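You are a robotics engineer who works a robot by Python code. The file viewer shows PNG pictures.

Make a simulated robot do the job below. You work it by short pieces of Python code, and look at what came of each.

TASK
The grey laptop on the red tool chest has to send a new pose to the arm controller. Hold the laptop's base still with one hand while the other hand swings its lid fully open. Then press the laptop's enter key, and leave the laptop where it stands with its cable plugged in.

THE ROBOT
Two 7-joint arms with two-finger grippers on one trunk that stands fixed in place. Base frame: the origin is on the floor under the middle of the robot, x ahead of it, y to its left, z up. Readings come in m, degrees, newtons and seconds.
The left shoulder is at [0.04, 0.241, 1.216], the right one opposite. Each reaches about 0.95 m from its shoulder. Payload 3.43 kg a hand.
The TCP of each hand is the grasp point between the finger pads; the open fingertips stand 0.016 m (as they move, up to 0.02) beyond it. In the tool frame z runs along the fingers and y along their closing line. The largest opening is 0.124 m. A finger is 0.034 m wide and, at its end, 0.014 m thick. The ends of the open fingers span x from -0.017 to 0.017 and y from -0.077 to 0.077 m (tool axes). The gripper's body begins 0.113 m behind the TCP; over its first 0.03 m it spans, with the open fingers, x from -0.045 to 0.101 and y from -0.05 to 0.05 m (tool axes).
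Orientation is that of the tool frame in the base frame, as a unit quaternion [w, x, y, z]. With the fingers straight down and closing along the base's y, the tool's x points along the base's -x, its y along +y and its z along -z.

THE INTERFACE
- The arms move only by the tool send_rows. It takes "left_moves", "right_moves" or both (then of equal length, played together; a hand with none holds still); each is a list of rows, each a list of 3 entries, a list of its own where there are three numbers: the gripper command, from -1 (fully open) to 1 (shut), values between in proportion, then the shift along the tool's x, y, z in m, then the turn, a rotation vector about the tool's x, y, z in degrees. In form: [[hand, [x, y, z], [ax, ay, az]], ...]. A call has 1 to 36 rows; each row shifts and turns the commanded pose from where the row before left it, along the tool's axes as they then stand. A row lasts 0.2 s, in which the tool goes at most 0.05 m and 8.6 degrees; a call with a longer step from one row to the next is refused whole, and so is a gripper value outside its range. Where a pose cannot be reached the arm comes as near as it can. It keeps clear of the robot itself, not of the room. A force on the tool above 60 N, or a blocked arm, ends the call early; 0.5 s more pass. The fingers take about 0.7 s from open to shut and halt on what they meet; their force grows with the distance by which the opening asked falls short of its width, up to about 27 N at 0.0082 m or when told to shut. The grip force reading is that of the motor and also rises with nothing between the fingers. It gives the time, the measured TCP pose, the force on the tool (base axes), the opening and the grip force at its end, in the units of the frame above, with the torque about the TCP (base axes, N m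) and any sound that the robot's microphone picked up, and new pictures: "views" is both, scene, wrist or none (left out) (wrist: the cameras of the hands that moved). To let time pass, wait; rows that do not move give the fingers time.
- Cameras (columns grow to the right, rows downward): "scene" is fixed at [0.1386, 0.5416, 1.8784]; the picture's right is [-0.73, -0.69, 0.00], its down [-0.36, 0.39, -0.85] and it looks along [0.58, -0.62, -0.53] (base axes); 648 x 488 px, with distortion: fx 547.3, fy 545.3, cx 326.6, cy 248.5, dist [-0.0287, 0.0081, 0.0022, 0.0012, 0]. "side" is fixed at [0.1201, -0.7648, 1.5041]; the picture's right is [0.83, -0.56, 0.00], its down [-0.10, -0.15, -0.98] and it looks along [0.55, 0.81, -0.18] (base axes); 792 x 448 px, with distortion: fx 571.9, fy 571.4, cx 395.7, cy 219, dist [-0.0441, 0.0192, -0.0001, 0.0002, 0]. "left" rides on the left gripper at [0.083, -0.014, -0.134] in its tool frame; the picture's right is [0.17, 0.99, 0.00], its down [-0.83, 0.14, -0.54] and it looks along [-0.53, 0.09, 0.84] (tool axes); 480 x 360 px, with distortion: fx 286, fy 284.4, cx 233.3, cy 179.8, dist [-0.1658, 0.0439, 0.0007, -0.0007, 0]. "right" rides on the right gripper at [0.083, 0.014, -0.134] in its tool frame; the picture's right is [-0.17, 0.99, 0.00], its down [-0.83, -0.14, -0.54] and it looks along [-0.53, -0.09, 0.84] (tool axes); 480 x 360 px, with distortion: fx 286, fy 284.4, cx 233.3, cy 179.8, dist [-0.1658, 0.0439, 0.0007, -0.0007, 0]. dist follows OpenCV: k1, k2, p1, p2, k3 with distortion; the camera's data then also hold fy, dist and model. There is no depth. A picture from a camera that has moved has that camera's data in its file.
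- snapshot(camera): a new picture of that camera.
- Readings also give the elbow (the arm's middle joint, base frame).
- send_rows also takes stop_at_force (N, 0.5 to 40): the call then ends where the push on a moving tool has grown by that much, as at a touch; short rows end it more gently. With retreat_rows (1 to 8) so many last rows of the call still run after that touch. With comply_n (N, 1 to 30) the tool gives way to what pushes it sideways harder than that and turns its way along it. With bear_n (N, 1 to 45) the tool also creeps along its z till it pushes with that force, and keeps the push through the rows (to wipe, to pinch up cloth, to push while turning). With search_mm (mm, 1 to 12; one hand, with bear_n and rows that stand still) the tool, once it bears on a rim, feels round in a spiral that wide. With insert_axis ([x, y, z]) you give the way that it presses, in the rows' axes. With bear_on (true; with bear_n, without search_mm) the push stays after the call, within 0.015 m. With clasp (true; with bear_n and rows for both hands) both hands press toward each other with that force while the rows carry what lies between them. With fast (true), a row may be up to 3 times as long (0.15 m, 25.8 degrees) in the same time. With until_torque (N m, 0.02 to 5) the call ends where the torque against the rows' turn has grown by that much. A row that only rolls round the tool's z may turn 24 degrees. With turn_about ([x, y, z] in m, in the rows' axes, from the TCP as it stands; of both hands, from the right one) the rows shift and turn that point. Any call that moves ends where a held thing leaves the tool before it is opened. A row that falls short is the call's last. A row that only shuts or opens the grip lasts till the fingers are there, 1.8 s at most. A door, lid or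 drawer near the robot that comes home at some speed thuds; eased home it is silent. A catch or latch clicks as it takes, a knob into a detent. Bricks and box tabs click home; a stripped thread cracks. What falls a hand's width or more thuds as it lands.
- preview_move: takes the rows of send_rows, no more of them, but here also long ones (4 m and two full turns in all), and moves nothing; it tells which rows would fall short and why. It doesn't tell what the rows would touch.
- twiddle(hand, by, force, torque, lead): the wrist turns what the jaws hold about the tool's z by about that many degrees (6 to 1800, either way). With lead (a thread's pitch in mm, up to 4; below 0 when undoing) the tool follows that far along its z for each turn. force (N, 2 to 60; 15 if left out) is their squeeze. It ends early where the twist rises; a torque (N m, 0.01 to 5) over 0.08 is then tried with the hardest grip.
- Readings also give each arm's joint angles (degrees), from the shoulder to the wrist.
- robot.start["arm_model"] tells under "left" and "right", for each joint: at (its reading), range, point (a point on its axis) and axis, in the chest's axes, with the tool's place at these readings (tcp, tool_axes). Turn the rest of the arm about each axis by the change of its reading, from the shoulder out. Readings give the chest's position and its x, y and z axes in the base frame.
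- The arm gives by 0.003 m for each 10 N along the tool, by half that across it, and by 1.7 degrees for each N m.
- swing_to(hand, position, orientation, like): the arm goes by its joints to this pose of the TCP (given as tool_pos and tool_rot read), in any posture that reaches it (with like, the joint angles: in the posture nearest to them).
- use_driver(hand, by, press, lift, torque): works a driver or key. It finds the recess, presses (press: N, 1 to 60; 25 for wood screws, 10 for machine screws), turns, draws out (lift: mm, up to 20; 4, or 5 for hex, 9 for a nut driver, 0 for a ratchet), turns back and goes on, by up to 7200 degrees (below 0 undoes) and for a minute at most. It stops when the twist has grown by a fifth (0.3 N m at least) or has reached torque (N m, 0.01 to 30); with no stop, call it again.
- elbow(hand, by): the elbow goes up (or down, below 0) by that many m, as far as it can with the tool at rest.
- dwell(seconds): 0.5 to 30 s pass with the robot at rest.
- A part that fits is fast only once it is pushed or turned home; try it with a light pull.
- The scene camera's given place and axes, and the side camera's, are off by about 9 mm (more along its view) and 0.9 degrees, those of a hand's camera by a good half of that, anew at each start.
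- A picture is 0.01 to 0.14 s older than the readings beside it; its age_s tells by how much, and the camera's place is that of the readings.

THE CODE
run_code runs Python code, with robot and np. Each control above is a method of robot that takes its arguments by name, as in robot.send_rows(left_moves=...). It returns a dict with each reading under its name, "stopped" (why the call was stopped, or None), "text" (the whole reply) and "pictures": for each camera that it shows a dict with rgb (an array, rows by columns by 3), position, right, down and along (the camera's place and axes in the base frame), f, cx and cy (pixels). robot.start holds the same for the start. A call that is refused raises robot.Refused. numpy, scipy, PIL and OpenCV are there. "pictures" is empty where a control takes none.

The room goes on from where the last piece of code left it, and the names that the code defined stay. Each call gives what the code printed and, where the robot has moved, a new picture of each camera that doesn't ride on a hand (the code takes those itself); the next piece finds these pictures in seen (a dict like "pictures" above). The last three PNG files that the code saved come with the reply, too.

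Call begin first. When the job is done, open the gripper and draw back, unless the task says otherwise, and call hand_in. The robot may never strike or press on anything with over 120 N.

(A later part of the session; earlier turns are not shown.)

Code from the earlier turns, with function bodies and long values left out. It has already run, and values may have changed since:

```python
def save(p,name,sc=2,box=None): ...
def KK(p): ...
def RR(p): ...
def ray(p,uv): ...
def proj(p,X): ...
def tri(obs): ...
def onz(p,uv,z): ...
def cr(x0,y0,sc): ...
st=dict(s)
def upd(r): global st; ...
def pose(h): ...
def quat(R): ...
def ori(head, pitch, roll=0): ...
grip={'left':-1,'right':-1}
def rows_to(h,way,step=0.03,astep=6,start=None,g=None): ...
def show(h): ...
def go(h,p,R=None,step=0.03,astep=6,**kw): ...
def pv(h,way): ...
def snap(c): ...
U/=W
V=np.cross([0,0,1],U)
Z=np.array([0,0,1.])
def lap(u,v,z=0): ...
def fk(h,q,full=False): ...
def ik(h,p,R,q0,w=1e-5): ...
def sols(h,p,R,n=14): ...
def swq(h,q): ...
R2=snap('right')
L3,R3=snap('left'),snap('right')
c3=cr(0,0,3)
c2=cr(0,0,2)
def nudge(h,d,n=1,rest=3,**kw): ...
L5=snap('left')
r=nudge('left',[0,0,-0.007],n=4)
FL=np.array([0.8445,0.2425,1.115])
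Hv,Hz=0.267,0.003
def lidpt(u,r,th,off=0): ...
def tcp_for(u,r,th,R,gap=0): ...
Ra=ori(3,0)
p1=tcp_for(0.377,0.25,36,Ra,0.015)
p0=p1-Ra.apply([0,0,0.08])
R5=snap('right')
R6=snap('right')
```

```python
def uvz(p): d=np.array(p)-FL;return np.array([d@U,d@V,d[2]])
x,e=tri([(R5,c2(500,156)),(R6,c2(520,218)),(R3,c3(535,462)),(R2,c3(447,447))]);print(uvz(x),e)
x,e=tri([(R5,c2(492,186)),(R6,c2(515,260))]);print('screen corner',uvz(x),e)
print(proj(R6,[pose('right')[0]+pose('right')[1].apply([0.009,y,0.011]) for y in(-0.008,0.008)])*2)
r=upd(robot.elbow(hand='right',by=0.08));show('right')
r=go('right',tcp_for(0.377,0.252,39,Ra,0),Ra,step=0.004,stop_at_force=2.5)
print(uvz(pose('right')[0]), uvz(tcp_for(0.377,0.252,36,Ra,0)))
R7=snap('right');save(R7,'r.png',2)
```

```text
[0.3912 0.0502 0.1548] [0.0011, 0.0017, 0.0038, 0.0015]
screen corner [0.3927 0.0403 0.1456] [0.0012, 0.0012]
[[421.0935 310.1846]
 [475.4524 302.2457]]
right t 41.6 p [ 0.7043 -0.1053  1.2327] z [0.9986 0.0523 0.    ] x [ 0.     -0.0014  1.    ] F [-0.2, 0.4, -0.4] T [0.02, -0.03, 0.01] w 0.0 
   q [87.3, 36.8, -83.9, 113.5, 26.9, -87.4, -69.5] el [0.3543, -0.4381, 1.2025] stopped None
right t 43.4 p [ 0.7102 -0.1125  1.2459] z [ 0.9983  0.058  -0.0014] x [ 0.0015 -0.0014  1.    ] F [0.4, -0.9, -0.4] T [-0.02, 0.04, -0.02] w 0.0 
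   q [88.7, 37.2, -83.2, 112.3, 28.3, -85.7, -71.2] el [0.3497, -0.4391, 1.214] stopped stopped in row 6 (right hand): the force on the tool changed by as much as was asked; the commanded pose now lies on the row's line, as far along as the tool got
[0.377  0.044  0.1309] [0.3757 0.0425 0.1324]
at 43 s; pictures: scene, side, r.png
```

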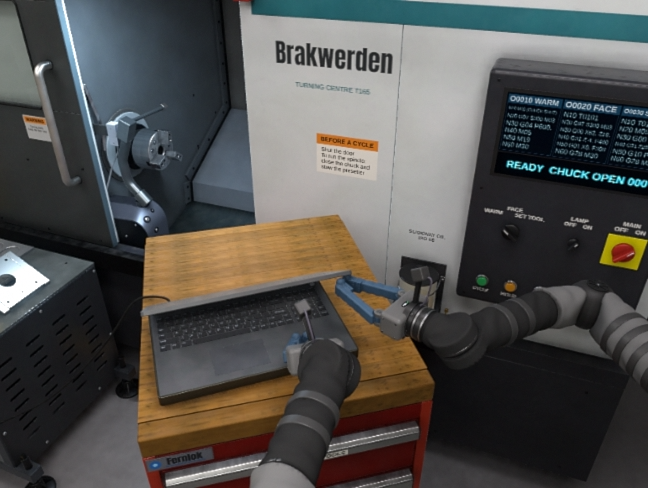

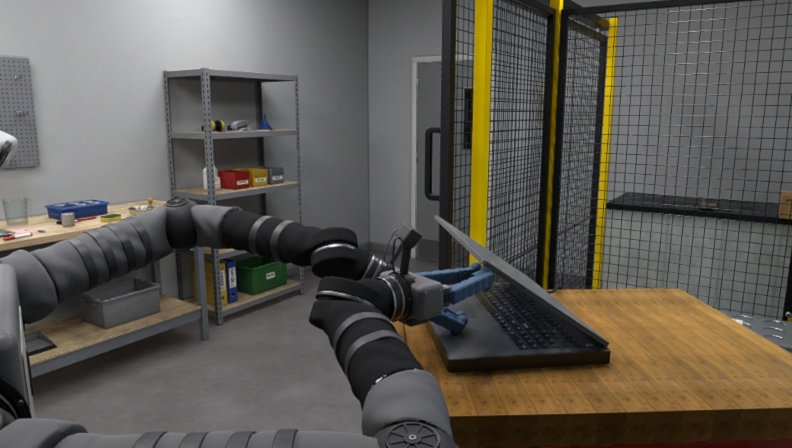

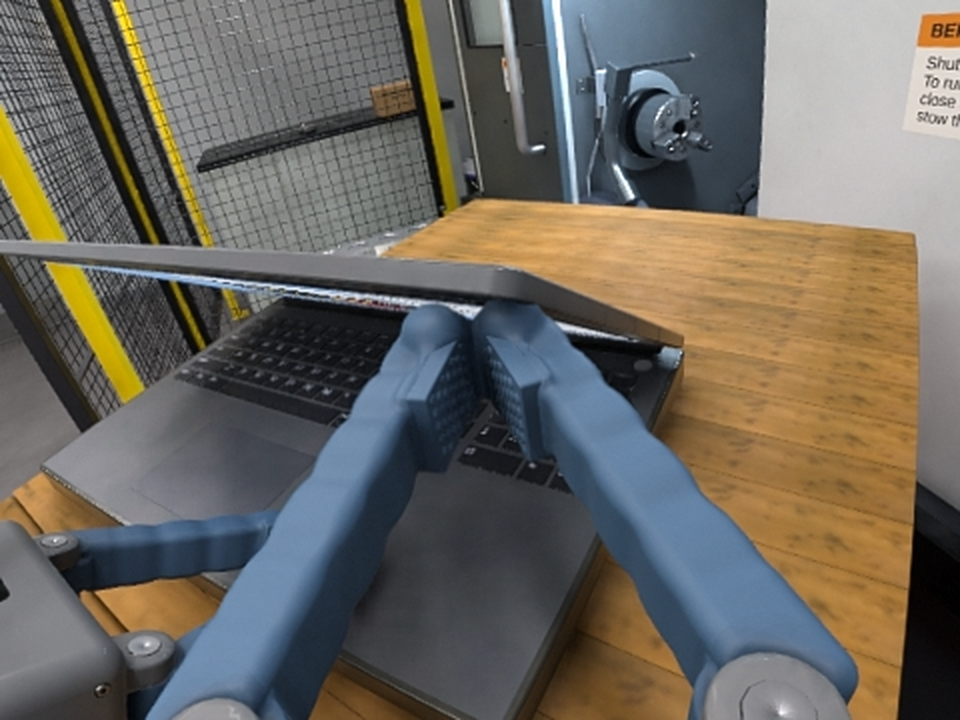

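```python
def arc(way,R,saf=15,step=0.01):
    rows=rows_to('right',[(tcp_for(u,r,t,R),R) for u,r,t in way],step=step)
    rows+=[[1,[0,0,0],[0,0,0]]]*2
    r=upd(robot.send_rows(right_moves=rows,stop_at_force=saf));show('right');print('left F',st['left_ft_force'],st['left_tool_pos'],'uvz',uvz(pose('right')[0]))
    if 'sound' in r['text'] or 'hear' in r['text']: print(r['text'])
    return r
r=arc([(0.376,0.252,t) for t in np.arange(38,61,2)],Ra)
R8=snap('right');save(R8,'r.png',2)
L6=snap('left');save(L6,'l.png',2)
p,R=pose('right');print(R.inv().apply(R8['position']-p),R.inv().apply(RR(R8)))
```

```text
right t 48.2 p [ 0.7749 -0.1429  1.3219] z [ 0.9988  0.0495 -0.0055] x [ 0.0058 -0.0041  1.    ] F [-2.9, 1.9, -5.2] T [0.05, 0.06, -0.03] w 0.0 
   q [96.2, 35.8, -81.6, 97.4, 33.1, -71.3, -83.2] el [0.3512, -0.4308, 1.2546] stopped None
left F [-3.1, 0.3, 3.5] [0.743, -0.0206, 1.137] uvz [0.3742 0.1155 0.2069]
[ 0.0833  0.0165 -0.1358] [[-0.166   0.9861 -0.0017]
 [-0.8313 -0.1409 -0.5375]
 [-0.5303 -0.0877  0.8432]]
at 48 s; pictures: scene, side, r.png, l.png
```

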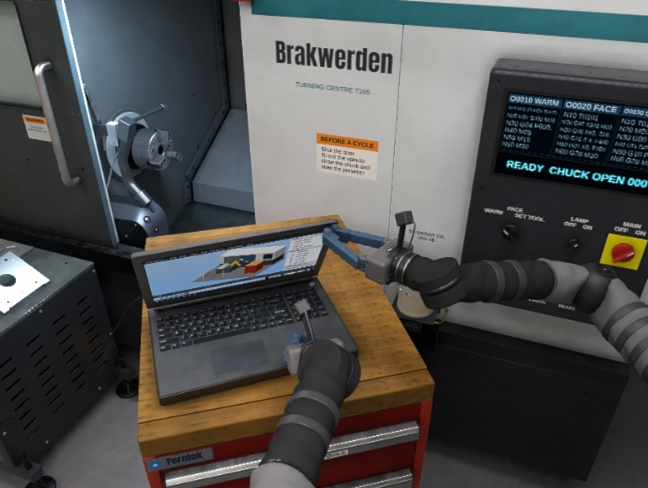

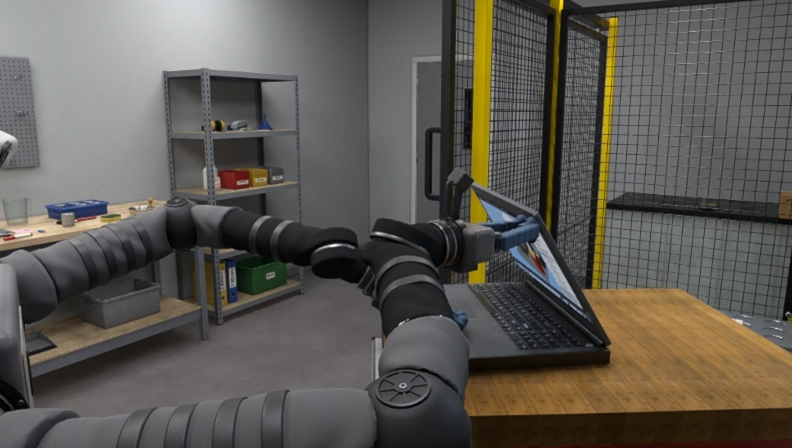

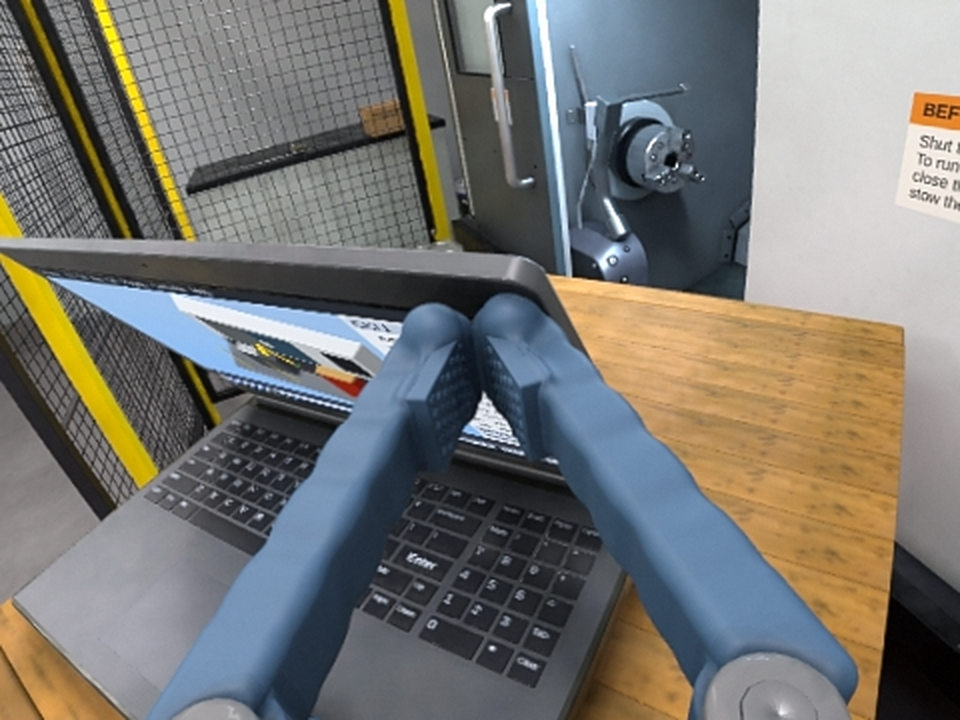

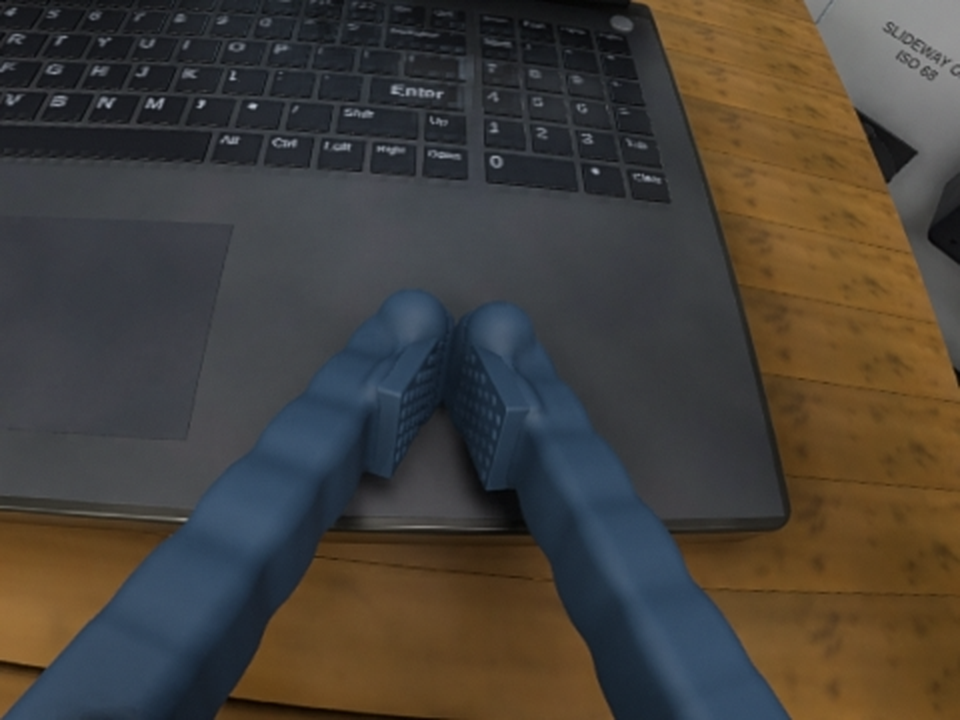

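```python
ax=[float(a) for a in pose('left')[1].inv().apply([0,0,-1])]
try:
    r=upd(robot.send_rows(left_moves=[[1,[0,0,0],[0,0,0]]]*10,bear_n=20,bear_on=True,insert_axis=ax));print(r['text'])
except robot.Refused as ex: print('refused',ex)
r=upd(robot.dwell(seconds=0.5));show('left');show('right')
```

```text
time: 50.5
left_tool_pos: [0.7427, -0.0205, 1.1367]
left_tool_rot: [0.135, 0.832, -0.243, 0.48]
left_ft_force: [-1.5, 0.9, 20.9]
left_mean force: [-0.54, 0.05, 16.85]
left_still pressing with: 20
left_torque: [-0.05, 0.01, 0.04]
left_width: 0.0003
left_gripper_force: 21.3
left_joint angles: [102.8, 24.9, -101.7, 87.9, -134.1, 42.9, 42.7]
left_elbow: [0.3792, 0.3668, 1.2871]
right_tool_pos: [0.7747, -0.1438, 1.3224]
right_tool_rot: [-0.018, 0.708, 0.016, 0.706]
right_ft_force: [-0.8, 2.2, -1.1]
right_mean force: [-1.33, 1.61, -3.72]
right_torque: [-0.02, 0.04, -0.01]
right_width: 0.0
right_gripper_force: 25.2
right_joint angles: [96.2, 35.8, -81.6, 97.3, 33.0, -71.2, -83.2]
right_elbow: [0.3512, -0.4308, 1.2546]
left joints allow a turn about the tool's z of: [290.0, -170.0]
chest position: [-0.0008, 0.0009, 1.2163]
chest axes: [[1.0, 0.0, 0.0009], [0.0, 1.0, -0.0002], [-0.0009, 0.0002, 1.0]]
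left t 51.0 p [ 0.7427 -0.0205  1.1367] z [ 0.7332 -0.458  -0.5027] x [ 0.421  -0.2748  0.8644] F [-0.7, 1.0, 21.0] T [-0.06, -0.03, 0.07] w 0.0003 
   q [102.8, 24.9, -101.7, 87.9, -134.1, 42.9, 42.6] el [0.3768, 0.3645, 1.2855] stopped None
right t 51.0 p [ 0.7747 -0.1438  1.3224] z [ 0.999   0.0438 -0.0027] x [ 0.0029 -0.0042  1.    ] F [-0.9, 0.3, -0.8] T [0.03, 0.01, -0.01] w 0.0 
   q [96.2, 35.8, -81.6, 97.3, 33.0, -71.2, -83.2] el [0.3512, -0.4308, 1.2546] stopped None
at 51 s; pictures: scene, side
```

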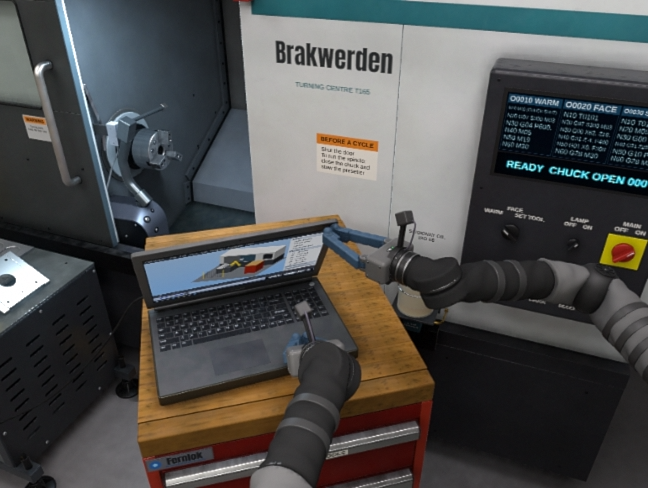

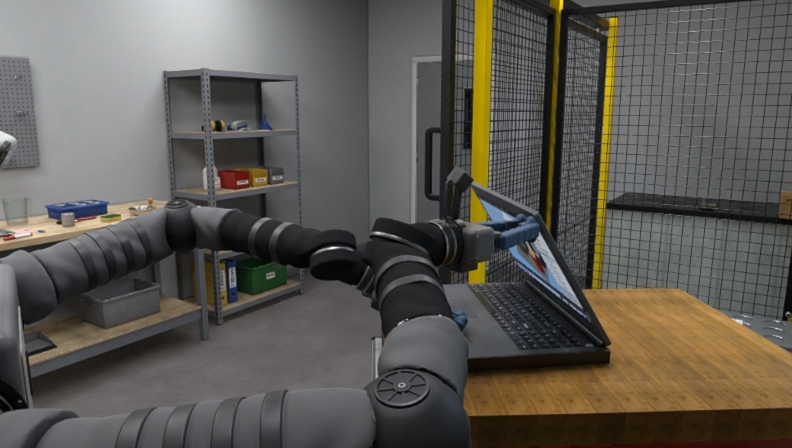

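```python
r=arc([(0.376,0.25,t) for t in np.arange(62,79,2)],Ra)
if not r['stopped'] and st['left_ft_force'][2]>12:
    r=arc([(0.376,0.25,t) for t in np.arange(80,97,2)],Ra)
R9=snap('right');save(R9,'r.png',2)
L7=snap('left');save(L7,'l.png',2)
```

```text
right t 54.7 p [ 0.8393 -0.1763  1.3521] z [0.9984 0.0566 0.0069] x [-0.0072  0.0055  1.    ] F [-3.9, 1.1, -2.6] T [0.03, 0.02, 0.02] w 0.0 
   q [99.1, 32.9, -82.9, 80.8, 32.4, -54.9, -93.4] el [0.3606, -0.4169, 1.2724] stopped None
left F [-1.4, 0.4, 20.4] [0.7428, -0.0205, 1.1367] uvz [0.3743 0.188  0.2371]
right t 58.6 p [ 0.9105 -0.216   1.3763] z [0.9986 0.0523 0.    ] x [ 0.     -0.0014  1.    ] F [-3.8, 1.7, -1.6] T [0.02, 0.05, 0.02] w 0.0 
   q [102.5, 25.3, -86.1, 56.0, 37.7, -36.9, -107.7] el [0.3768, -0.3662, 1.2926] stopped None
left F [-1.1, 0.6, 20.6] [0.7428, -0.0206, 1.1367] uvz [0.3768 0.2695 0.2613]
at 59 s; pictures: scene, side, r.png, l.png
```

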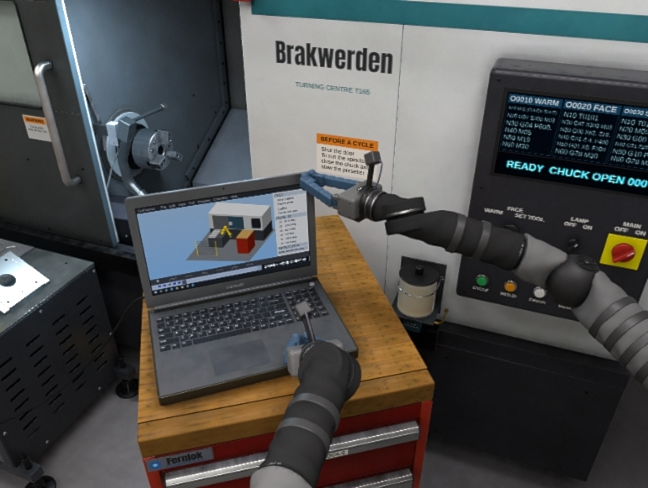

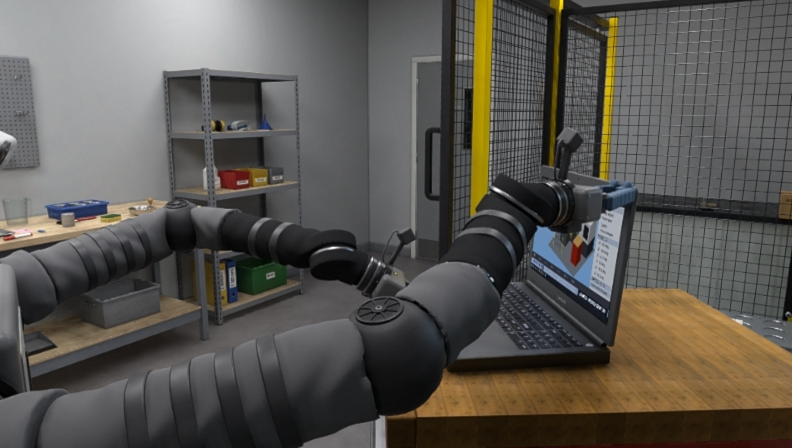

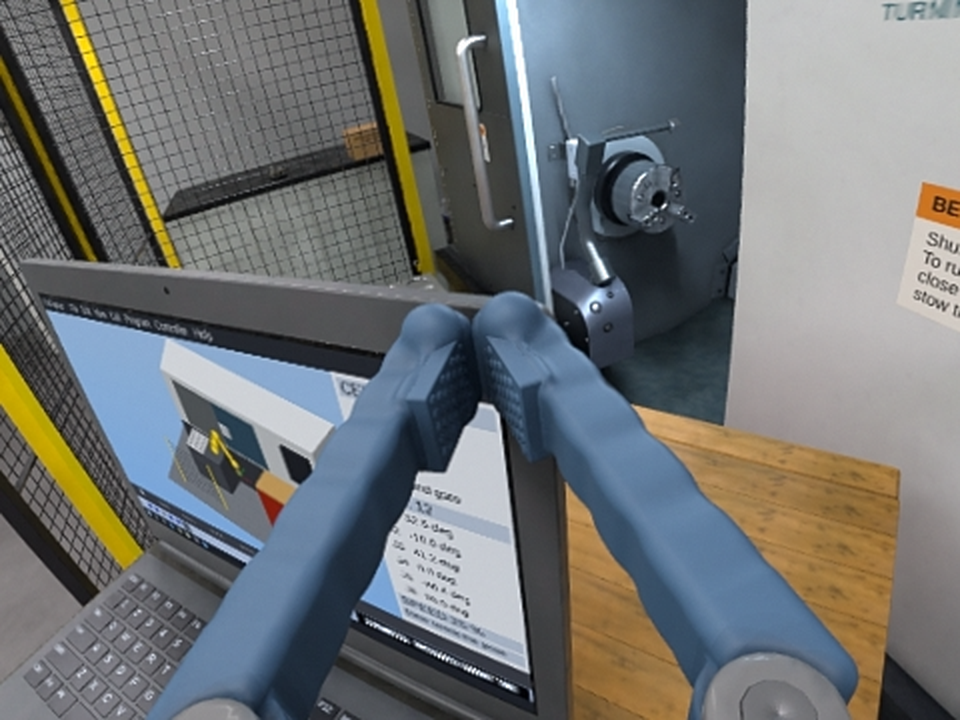

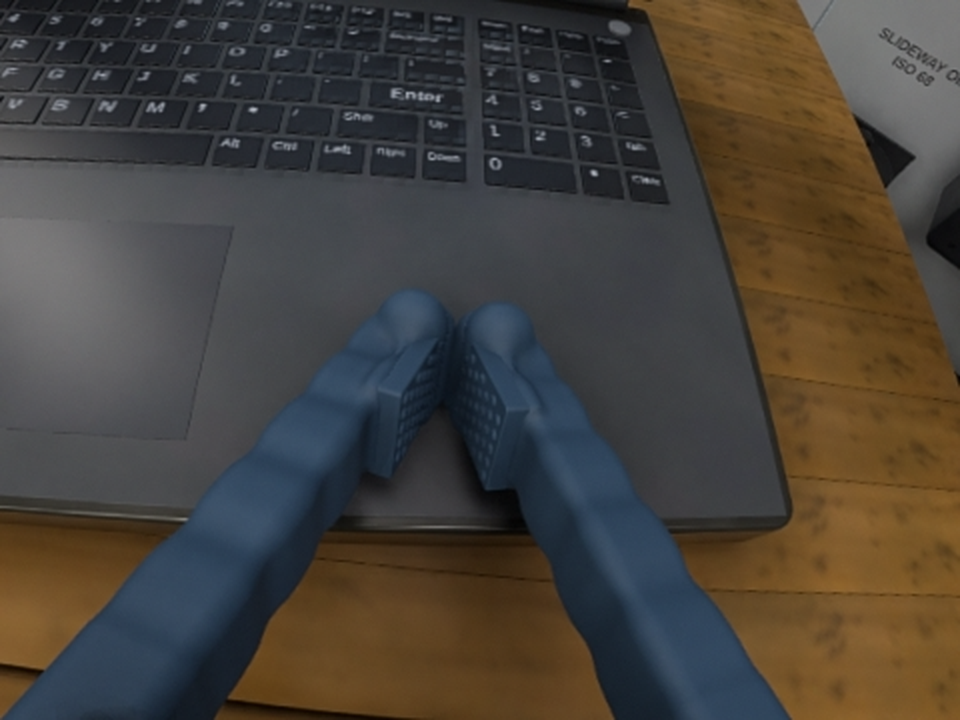

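```python
SH=np.array([0.04,-0.241,1.216])
def radial(p):
    d=p-SH;return ori(np.degrees(np.arctan2(d[1],d[0])),-np.degrees(np.arctan2(d[2],np.hypot(d[0],d[1]))))
for rr in (0.25,0.2,0.16,0.13,0.1,0.08):
    print(rr,[(t,round(float(np.linalg.norm(tcp_for(0.381,rr,t,Ra)-SH)),3)) for t in (100,105,110,115,120,125,130,135,140,150)])
for rr in (0.16,0.12):
    way=[]
    for t in range(95,146,5):
        p=tcp_for(0.381,rr,t,Ra);R=radial(p);way.append((tcp_for(0.381,rr,t,R),R))
    pv('right',way)
```

```text
0.25 [(100, 0.897), (105, 0.915), (110, 0.933), (115, 0.95), (120, 0.966), (125, 0.982), (130, 0.996), (135, 1.01), (140, 1.023), (150, 1.045)]
0.2 [(100, 0.882), (105, 0.897), (110, 0.911), (115, 0.925), (120, 0.939), (125, 0.952), (130, 0.964), (135, 0.975), (140, 0.986), (150, 1.005)]
0.16 [(100, 0.872), (105, 0.884), (110, 0.896), (115, 0.907), (120, 0.918), (125, 0.929), (130, 0.939), (135, 0.949), (140, 0.957), (150, 0.973)]
0.13 [(100, 0.866), (105, 0.876), (110, 0.885), (115, 0.895), (120, 0.904), (125, 0.913), (130, 0.921), (135, 0.929), (140, 0.937), (150, 0.95)]
0.1 [(100, 0.86), (105, 0.868), (110, 0.876), (115, 0.883), (120, 0.89), (125, 0.897), (130, 0.904), (135, 0.91), (140, 0.916), (150, 0.927)]
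0.08 [(100, 0.857), (105, 0.863), (110, 0.87), (115, 0.876), (120, 0.881), (125, 0.887), (130, 0.893), (135, 0.898), (140, 0.903), (150, 0.912)]
right hand would fall short: row 9, 10, 11 (row 9: the arm is stretched; short by 0.004 m and 0.0 degrees; no clear posture reaches the last pose from here)
every row is in reach
at 59 s; pictures: scene, side
```

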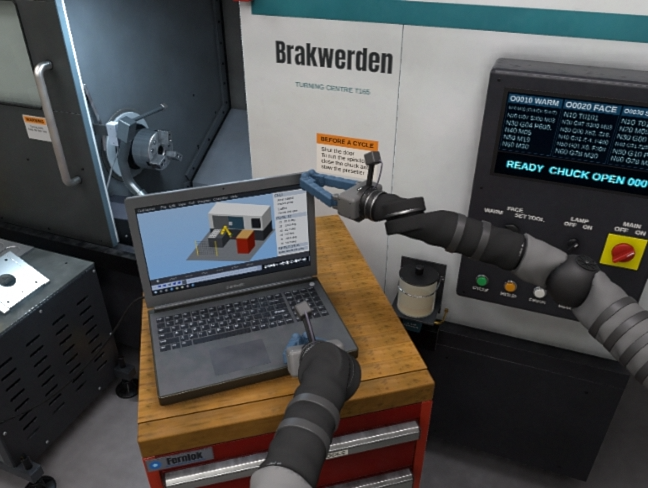

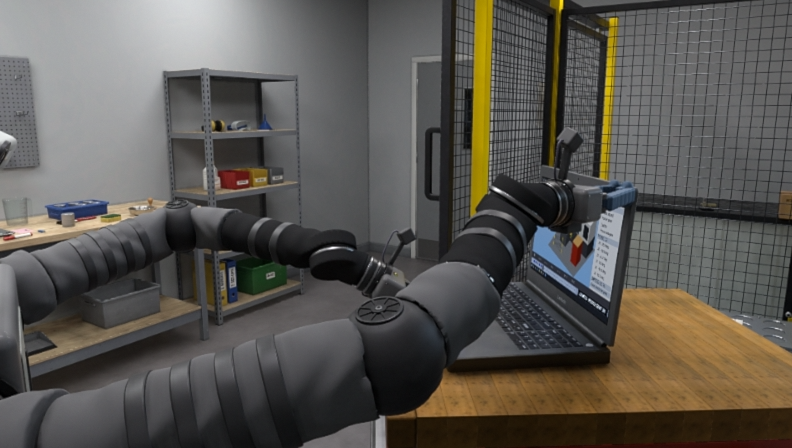

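```python
r=arc([(0.376,0.25,t) for t in np.arange(98,107,2)],ori(2,-4),saf=10)
if not r['stopped']:
    Rb=ori(2,3)
    rows=rows_to('right',[(tcp_for(0.378,0.25,106,ori(2,-4),0.015),ori(2,-4)),(tcp_for(0.379,0.15,106,Rb,0.012),Rb)],step=0.015)
    r=upd(robot.send_rows(right_moves=rows));show('right');print(st['left_ft_force'])
R10=snap('right');save(R10,'r.png',2)
```

```text
right t 60.9 p [ 0.9469 -0.2318  1.3703] z [0.9969 0.0381 0.0693] x [-0.0692 -0.0027  0.9976] F [-2.6, 0.0, 0.3] T [-0.01, -0.01, -0.05] w 0.0 
   q [100.4, 19.3, -86.4, 40.6, 28.3, -24.3, -107.7] el [0.3907, -0.332, 1.2824] stopped None
left F [-0.6, 0.2, 20.5] [0.7428, -0.0206, 1.1367] uvz [0.374  0.3091 0.2553]
right t 63.0 p [ 0.9124 -0.2172  1.2771] z [ 0.9983  0.0297 -0.0495] x [ 0.0495 -0.0007  0.9988] F [-0.1, -0.2, -0.4] T [-0.01, -0.01, -0.03] w 0.0 
   q [94.5, 27.4, -85.6, 61.0, 27.6, -39.0, -98.3] el [0.378, -0.3839, 1.2432] stopped None
[-2.1, 0.9, 20.2]
at 63 s; pictures: scene, side, r.png
```

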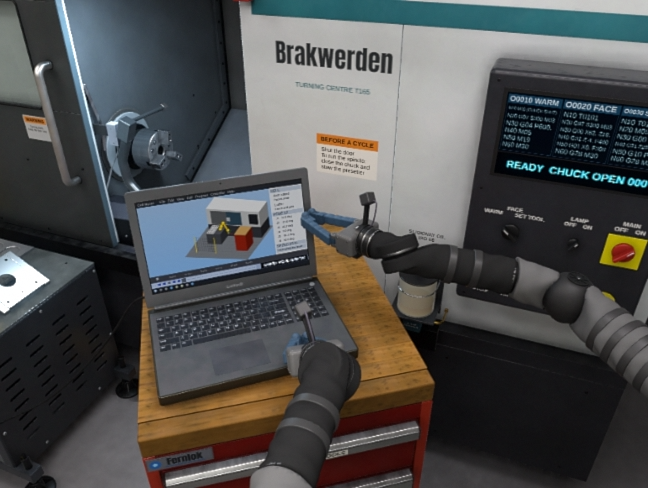

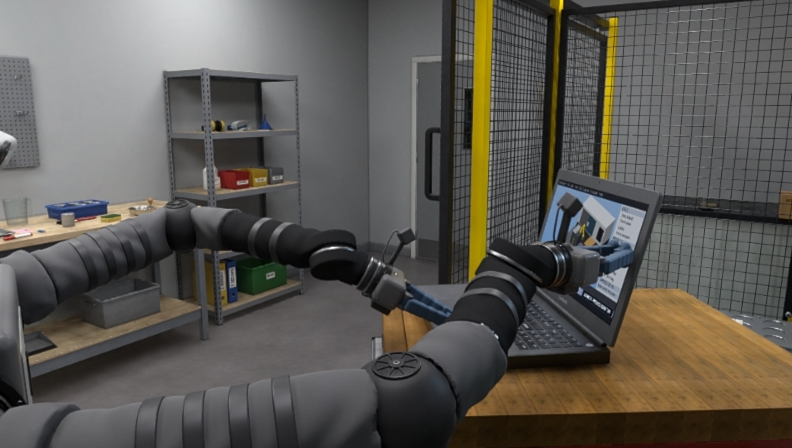

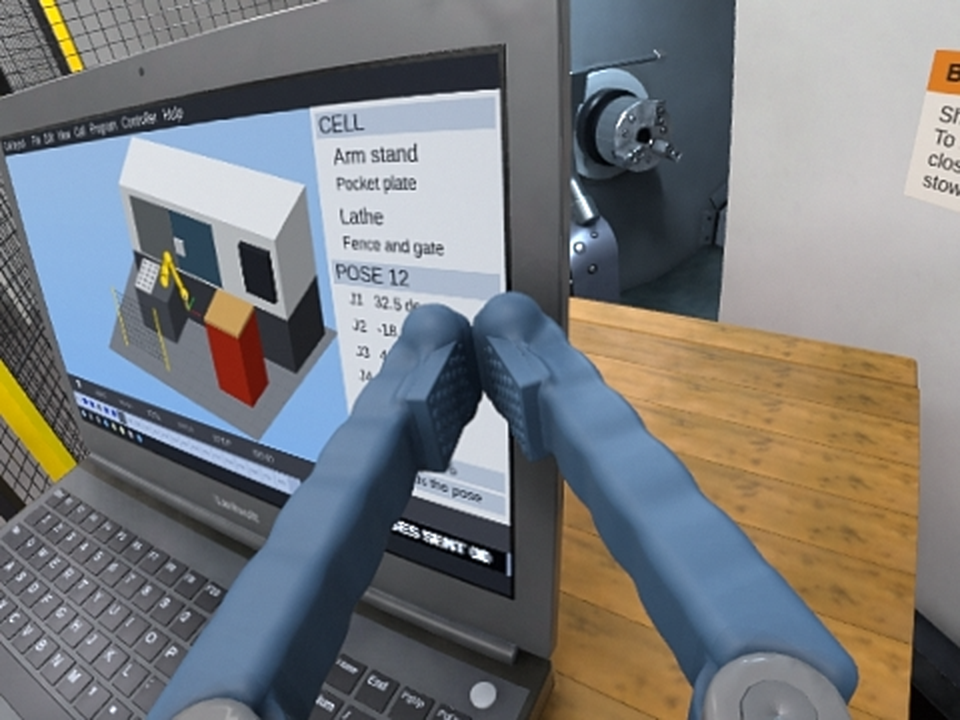

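```python
for a,b in ((106,112),(113,118),(119,124)):
    r=arc([(0.381,0.15,t) for t in np.arange(a,b+0.1,1)],ori(1,1),saf=12,step=0.005)
    if r['stopped'] or np.linalg.norm(st['right_ft_force'])>11: break
R11=snap('right');save(R11,'r.png',2)
```

```text
right t 65.5 p [ 0.9347 -0.2297  1.2716] z [ 0.9995  0.017  -0.0255] x [0.0255 0.0002 0.9997] F [-4.1, 0.3, 0.3] T [0.01, 0.08, -0.02] w 0.0 
   q [93.4, 24.3, -85.5, 52.7, 22.9, -33.3, -98.2] el [0.3878, -0.3629, 1.2379] stopped None
left F [-0.9, 0.7, 20.4] [0.7428, -0.0206, 1.1367] uvz [0.3778 0.2973 0.1566]
right t 67.3 p [ 0.9489 -0.2368  1.2645] z [ 0.9998  0.017  -0.0141] x [0.0141 0.0001 0.9999] F [-3.5, 2.6, 0.8] T [-0.01, 0.02, 0.01] w 0.0 
   q [92.8, 22.1, -85.7, 46.4, 20.2, -27.9, -98.8] el [0.3948, -0.3495, 1.2346] stopped None
left F [-1.5, 1.8, 20.7] [0.7428, -0.0206, 1.1367] uvz [0.3776 0.3132 0.1495]
right t 69.1 p [ 0.9605 -0.2476  1.2585] z [ 0.9996  0.0212 -0.0198] x [0.0198 0.0045 0.9998] F [-1.8, 1.6, 0.7] T [0.01, 0.01, 0.02] w 0.0 
   q [93.2, 19.7, -87.6, 39.6, 21.5, -22.6, -101.6] el [0.3967, -0.3367, 1.2342] stopped None
left F [-1.4, 1.4, 20.3] [0.7428, -0.0206, 1.1367] uvz [0.3818 0.3284 0.1435]
at 69 s; pictures: scene, side, r.png
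```

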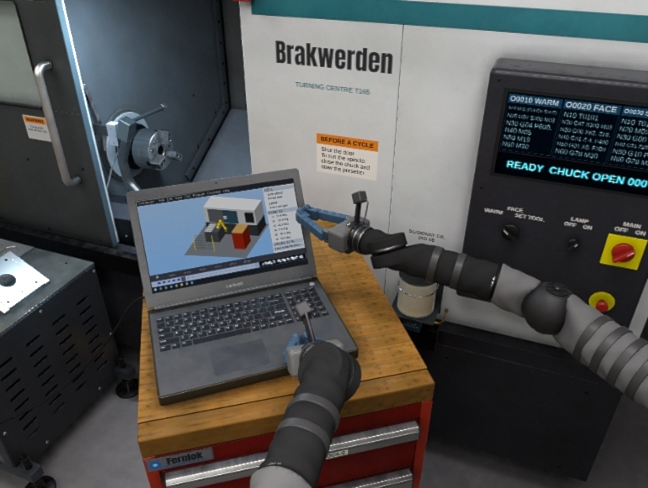

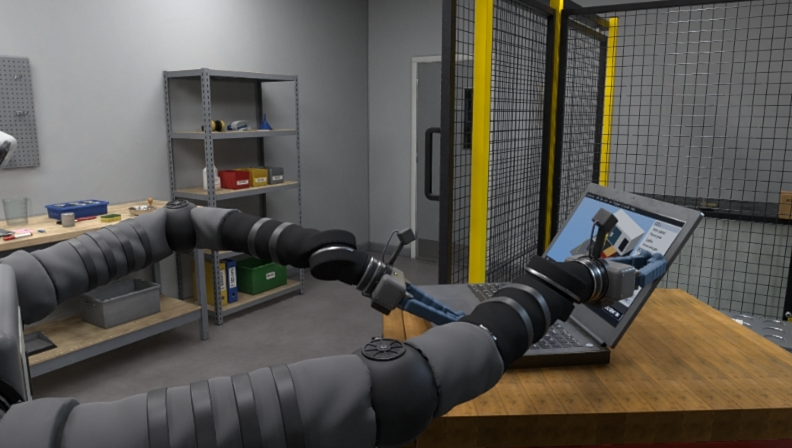

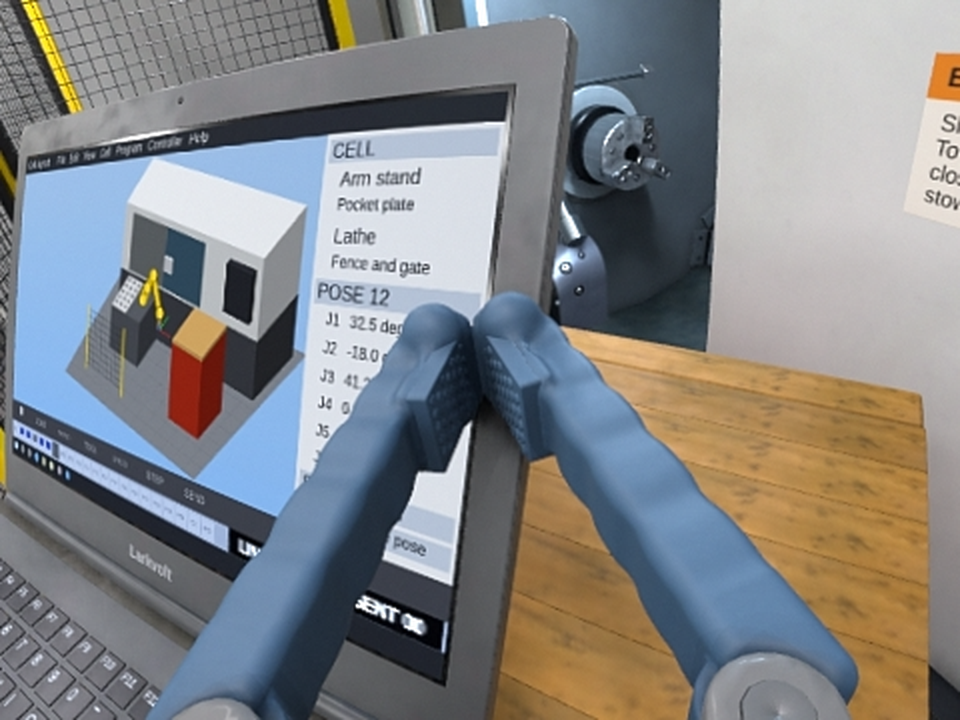

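```python
Rc2=ori(0,3)
rows=rows_to('right',[(tcp_for(0.379,0.15,124,Rc2,0.008),Rc2),(tcp_for(0.377,0.125,124,Rc2,0.006),Rc2)],step=0.008)
r=upd(robot.send_rows(right_moves=rows));show('right')
for a,b in ((124,129),(130,134),(135,139)):
    r=arc([(0.377,0.125,t) for t in np.arange(a,b+0.1,1)],Rc2,saf=10,step=0.005)
    if r['stopped'] or np.linalg.norm(st['right_ft_force'])>9: break
R12=snap('right');save(R12,'r.png',2)
```

```text
right t 70.8 p [ 0.9484 -0.2338  1.2408] z [ 0.9989 -0.0028 -0.0467] x [ 0.0467 -0.0029  0.9989] F [0.3, 0.3, 0.2] T [-0.03, 0.0, -0.02] w 0.0 
   q [91.7, 21.7, -86.1, 47.3, 20.8, -30.8, -97.3] el [0.3913, -0.3511, 1.2283] stopped None
right t 72.5 p [ 0.9577 -0.2389  1.2331] z [ 0.9987 -0.0014 -0.0509] x [0.0509 0.0014 0.9987] F [-3.6, 1.6, 0.7] T [-0.03, 0.02, -0.03] w 0.0 
   q [91.5, 19.6, -87.1, 41.8, 20.9, -26.9, -99.0] el [0.3929, -0.3348, 1.2277] stopped None
left F [-1.3, 1.5, 19.9] [0.7428, -0.0206, 1.1367] uvz [0.3754 0.3219 0.1181]
right t 74.1 p [ 0.9676 -0.2417  1.2268] z [ 0.9984 -0.0027 -0.0565] x [ 0.0565 -0.0029  0.9984] F [-2.3, 0.5, 1.9] T [-0.05, -0.03, -0.03] w 0.0 
   q [91.4, 17.1, -88.1, 35.9, 21.4, -22.8, -100.7] el [0.3952, -0.3189, 1.2238] stopped None
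left F [-0.8, 1.4, 21.0] [0.7428, -0.0206, 1.1367] uvz [0.3733 0.332  0.1118]
right t 75.9 p [ 0.971  -0.2434  1.2226] z [ 0.9984  0.0057 -0.0565] x [ 0.0565 -0.0027  0.9984] F [-4.5, 2.8, 1.9] T [-0.01, 0.02, -0.02] w 0.0 
   q [91.2, 15.9, -88.9, 32.5, 21.6, -19.6, -101.9] el [0.4049, -0.3121, 1.225] stopped stopped in row 6 (right hand): the force on the tool changed by as much as was asked; the commanded pose now lies on the row's line, as far along as the tool got
left F [-1.4, 0.7, 19.1] [0.7428, -0.0206, 1.1367] uvz [0.3733 0.3358 0.1076]
at 76 s; pictures: scene, side, r.png
```

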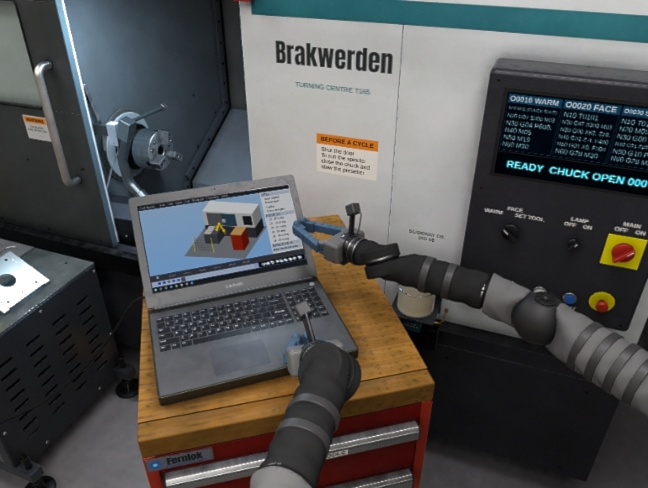

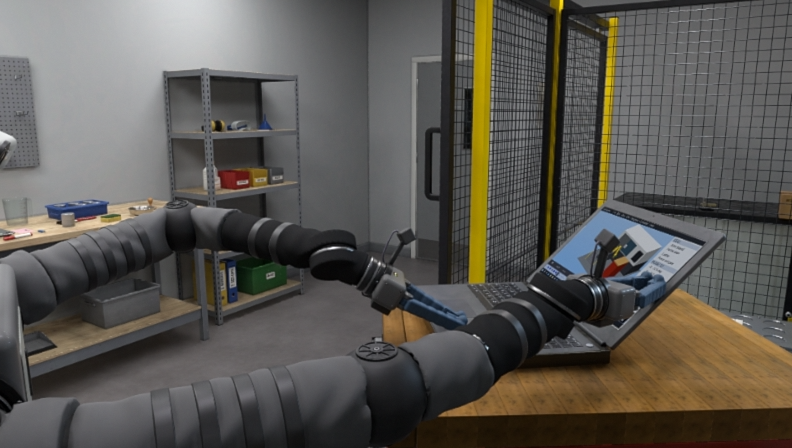

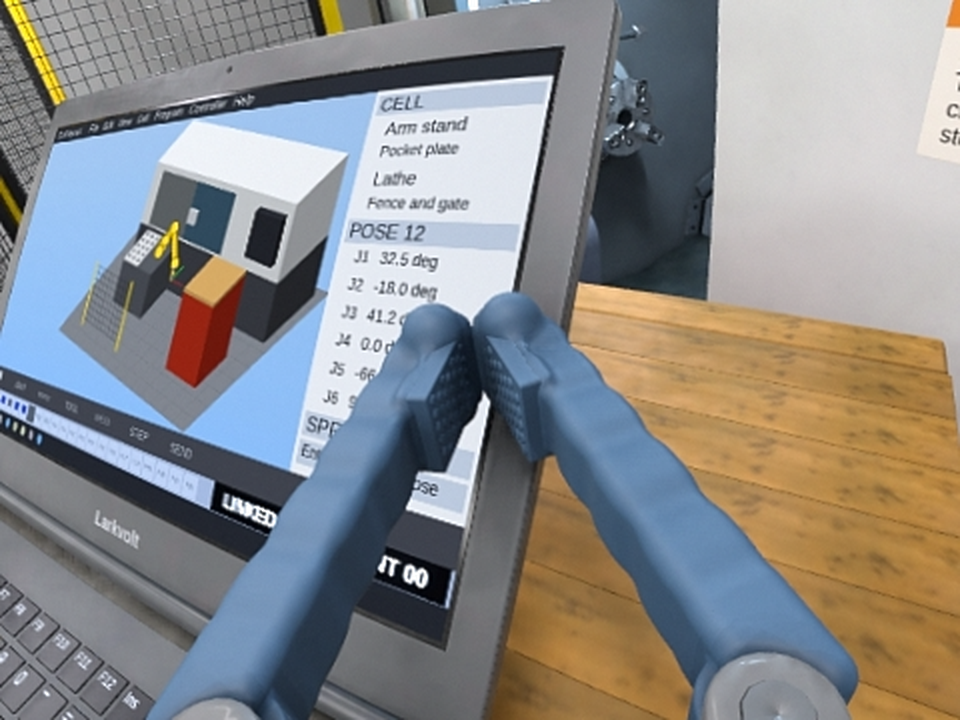

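```python
n=-lidpt(0.377,0.125,136)[1]
pa=pose('right')[0]
for i in range(6):
    r=nudge('right',n*0.001)
    F=np.array(st['right_ft_force']);print('  moved',round(float((pose('right')[0]-pa)@n),4),'push',round(float(-F@n),1),'left',st['left_ft_force'])
    if -F@n>13: break
L8=snap('left');save(L8,'l.png',2)
```

```text
right [0.971, -0.2434, 1.2226] [-4.0, 2.5, 3.5] [0.0, 0.02, -0.02] None
  moved 0.0 push 5.8 left [0.1, 1.0, 20.3]
right [0.9711, -0.2434, 1.2226] [-9.7, 1.4, 3.9] [-0.02, 0.09, -0.06] None
  moved 0.0001 push 9.2 left [0.7, 0.5, 19.9]
right [0.9711, -0.2434, 1.2225] [-10.0, 1.7, 6.1] [-0.05, 0.07, -0.06] None
  moved 0.0001 push 11.1 left [0.4, 0.8, 20.0]
right [0.9711, -0.2434, 1.2225] [-12.2, 3.1, 5.4] [-0.03, 0.11, -0.09] None
  moved 0.0001 push 12.4 left [1.0, 0.1, 18.8]
right [0.9719, -0.2443, 1.2214] [-15.9, 2.8, 6.8] [-0.03, 0.15, -0.08] None
  moved 0.0017 push 15.6 left [2.4, -0.9, 19.5]
at 80 s; pictures: scene, side, l.png
```

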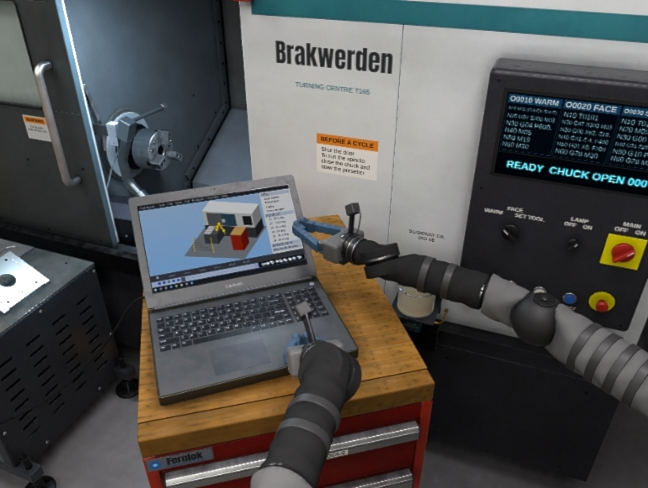

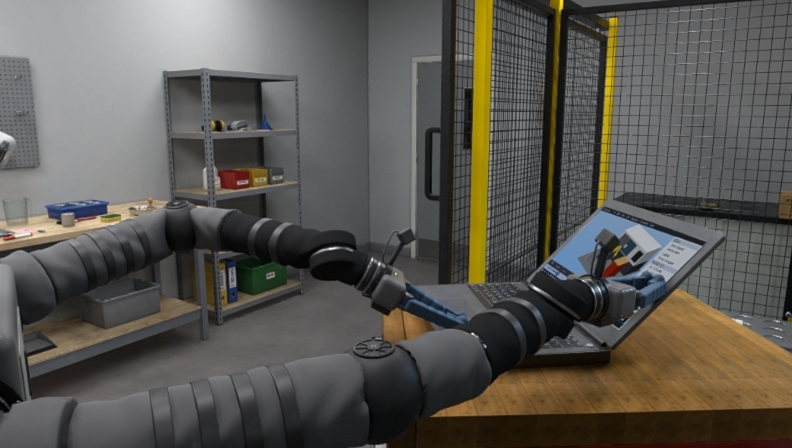

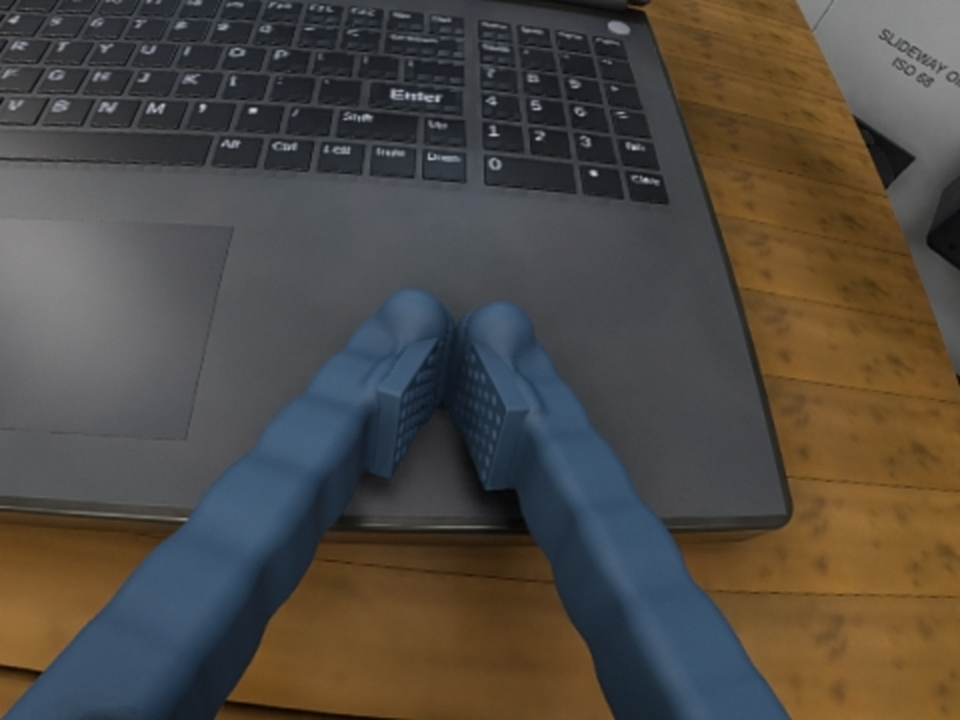

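```python
sideA=seen['side']
r=nudge('right',-n*0.025,n=4,rest=1)
p=pose('right')[0]
pobs,Robs=lap(0.44,0.16,0.10),ori(60,5)
pv('right',[(lap(0.44,0.22,0.14),ori(10,3)),(pobs,Robs)])
go('right',lap(0.44,0.22,0.14),ori(10,3),step=0.02)
print(st['left_ft_force'])
sideB=snap('side')
r=nudge('left',[0,0,0.05],n=8,rest=1);show('left')
save(sideA,'a.png',5,(600,180,760,380));save(sideB,'b.png',5,(600,180,760,380))
```

```text
right [0.961, -0.2388, 1.2344] [0.4, 0.4, 0.2] [-0.02, 0.05, 0.05] None
every row is in reach
right t 83.6 p [ 0.8361 -0.2504  1.2541] z [ 0.9835  0.1746 -0.0481] x [0.0476 0.007  0.9988] F [0.7, -0.6, -0.1] T [0.0, 0.01, 0.05] w 0.0 
   q [92.7, 44.9, -86.1, 84.0, 26.2, -35.1, -97.7] el [0.3204, -0.4788, 1.2293] stopped None
[0.6, -0.6, 21.6]
left [0.7438, -0.0213, 1.1734] [0.0, -0.5, -0.1] [-0.01, 0.0, 0.04] None
left t 85.6 p [ 0.7438 -0.0213  1.1734] z [ 0.723  -0.4579 -0.5173] x [ 0.4352 -0.2797  0.8558] F [0.0, -0.5, -0.1] T [-0.01, 0.0, 0.04] w 0.0003 
   q [106.1, 24.3, -100.4, 86.0, -126.4, 45.2, 36.0] el [0.3733, 0.3623, 1.308] stopped None
at 86 s; pictures: scene, side, a.png, b.png
```

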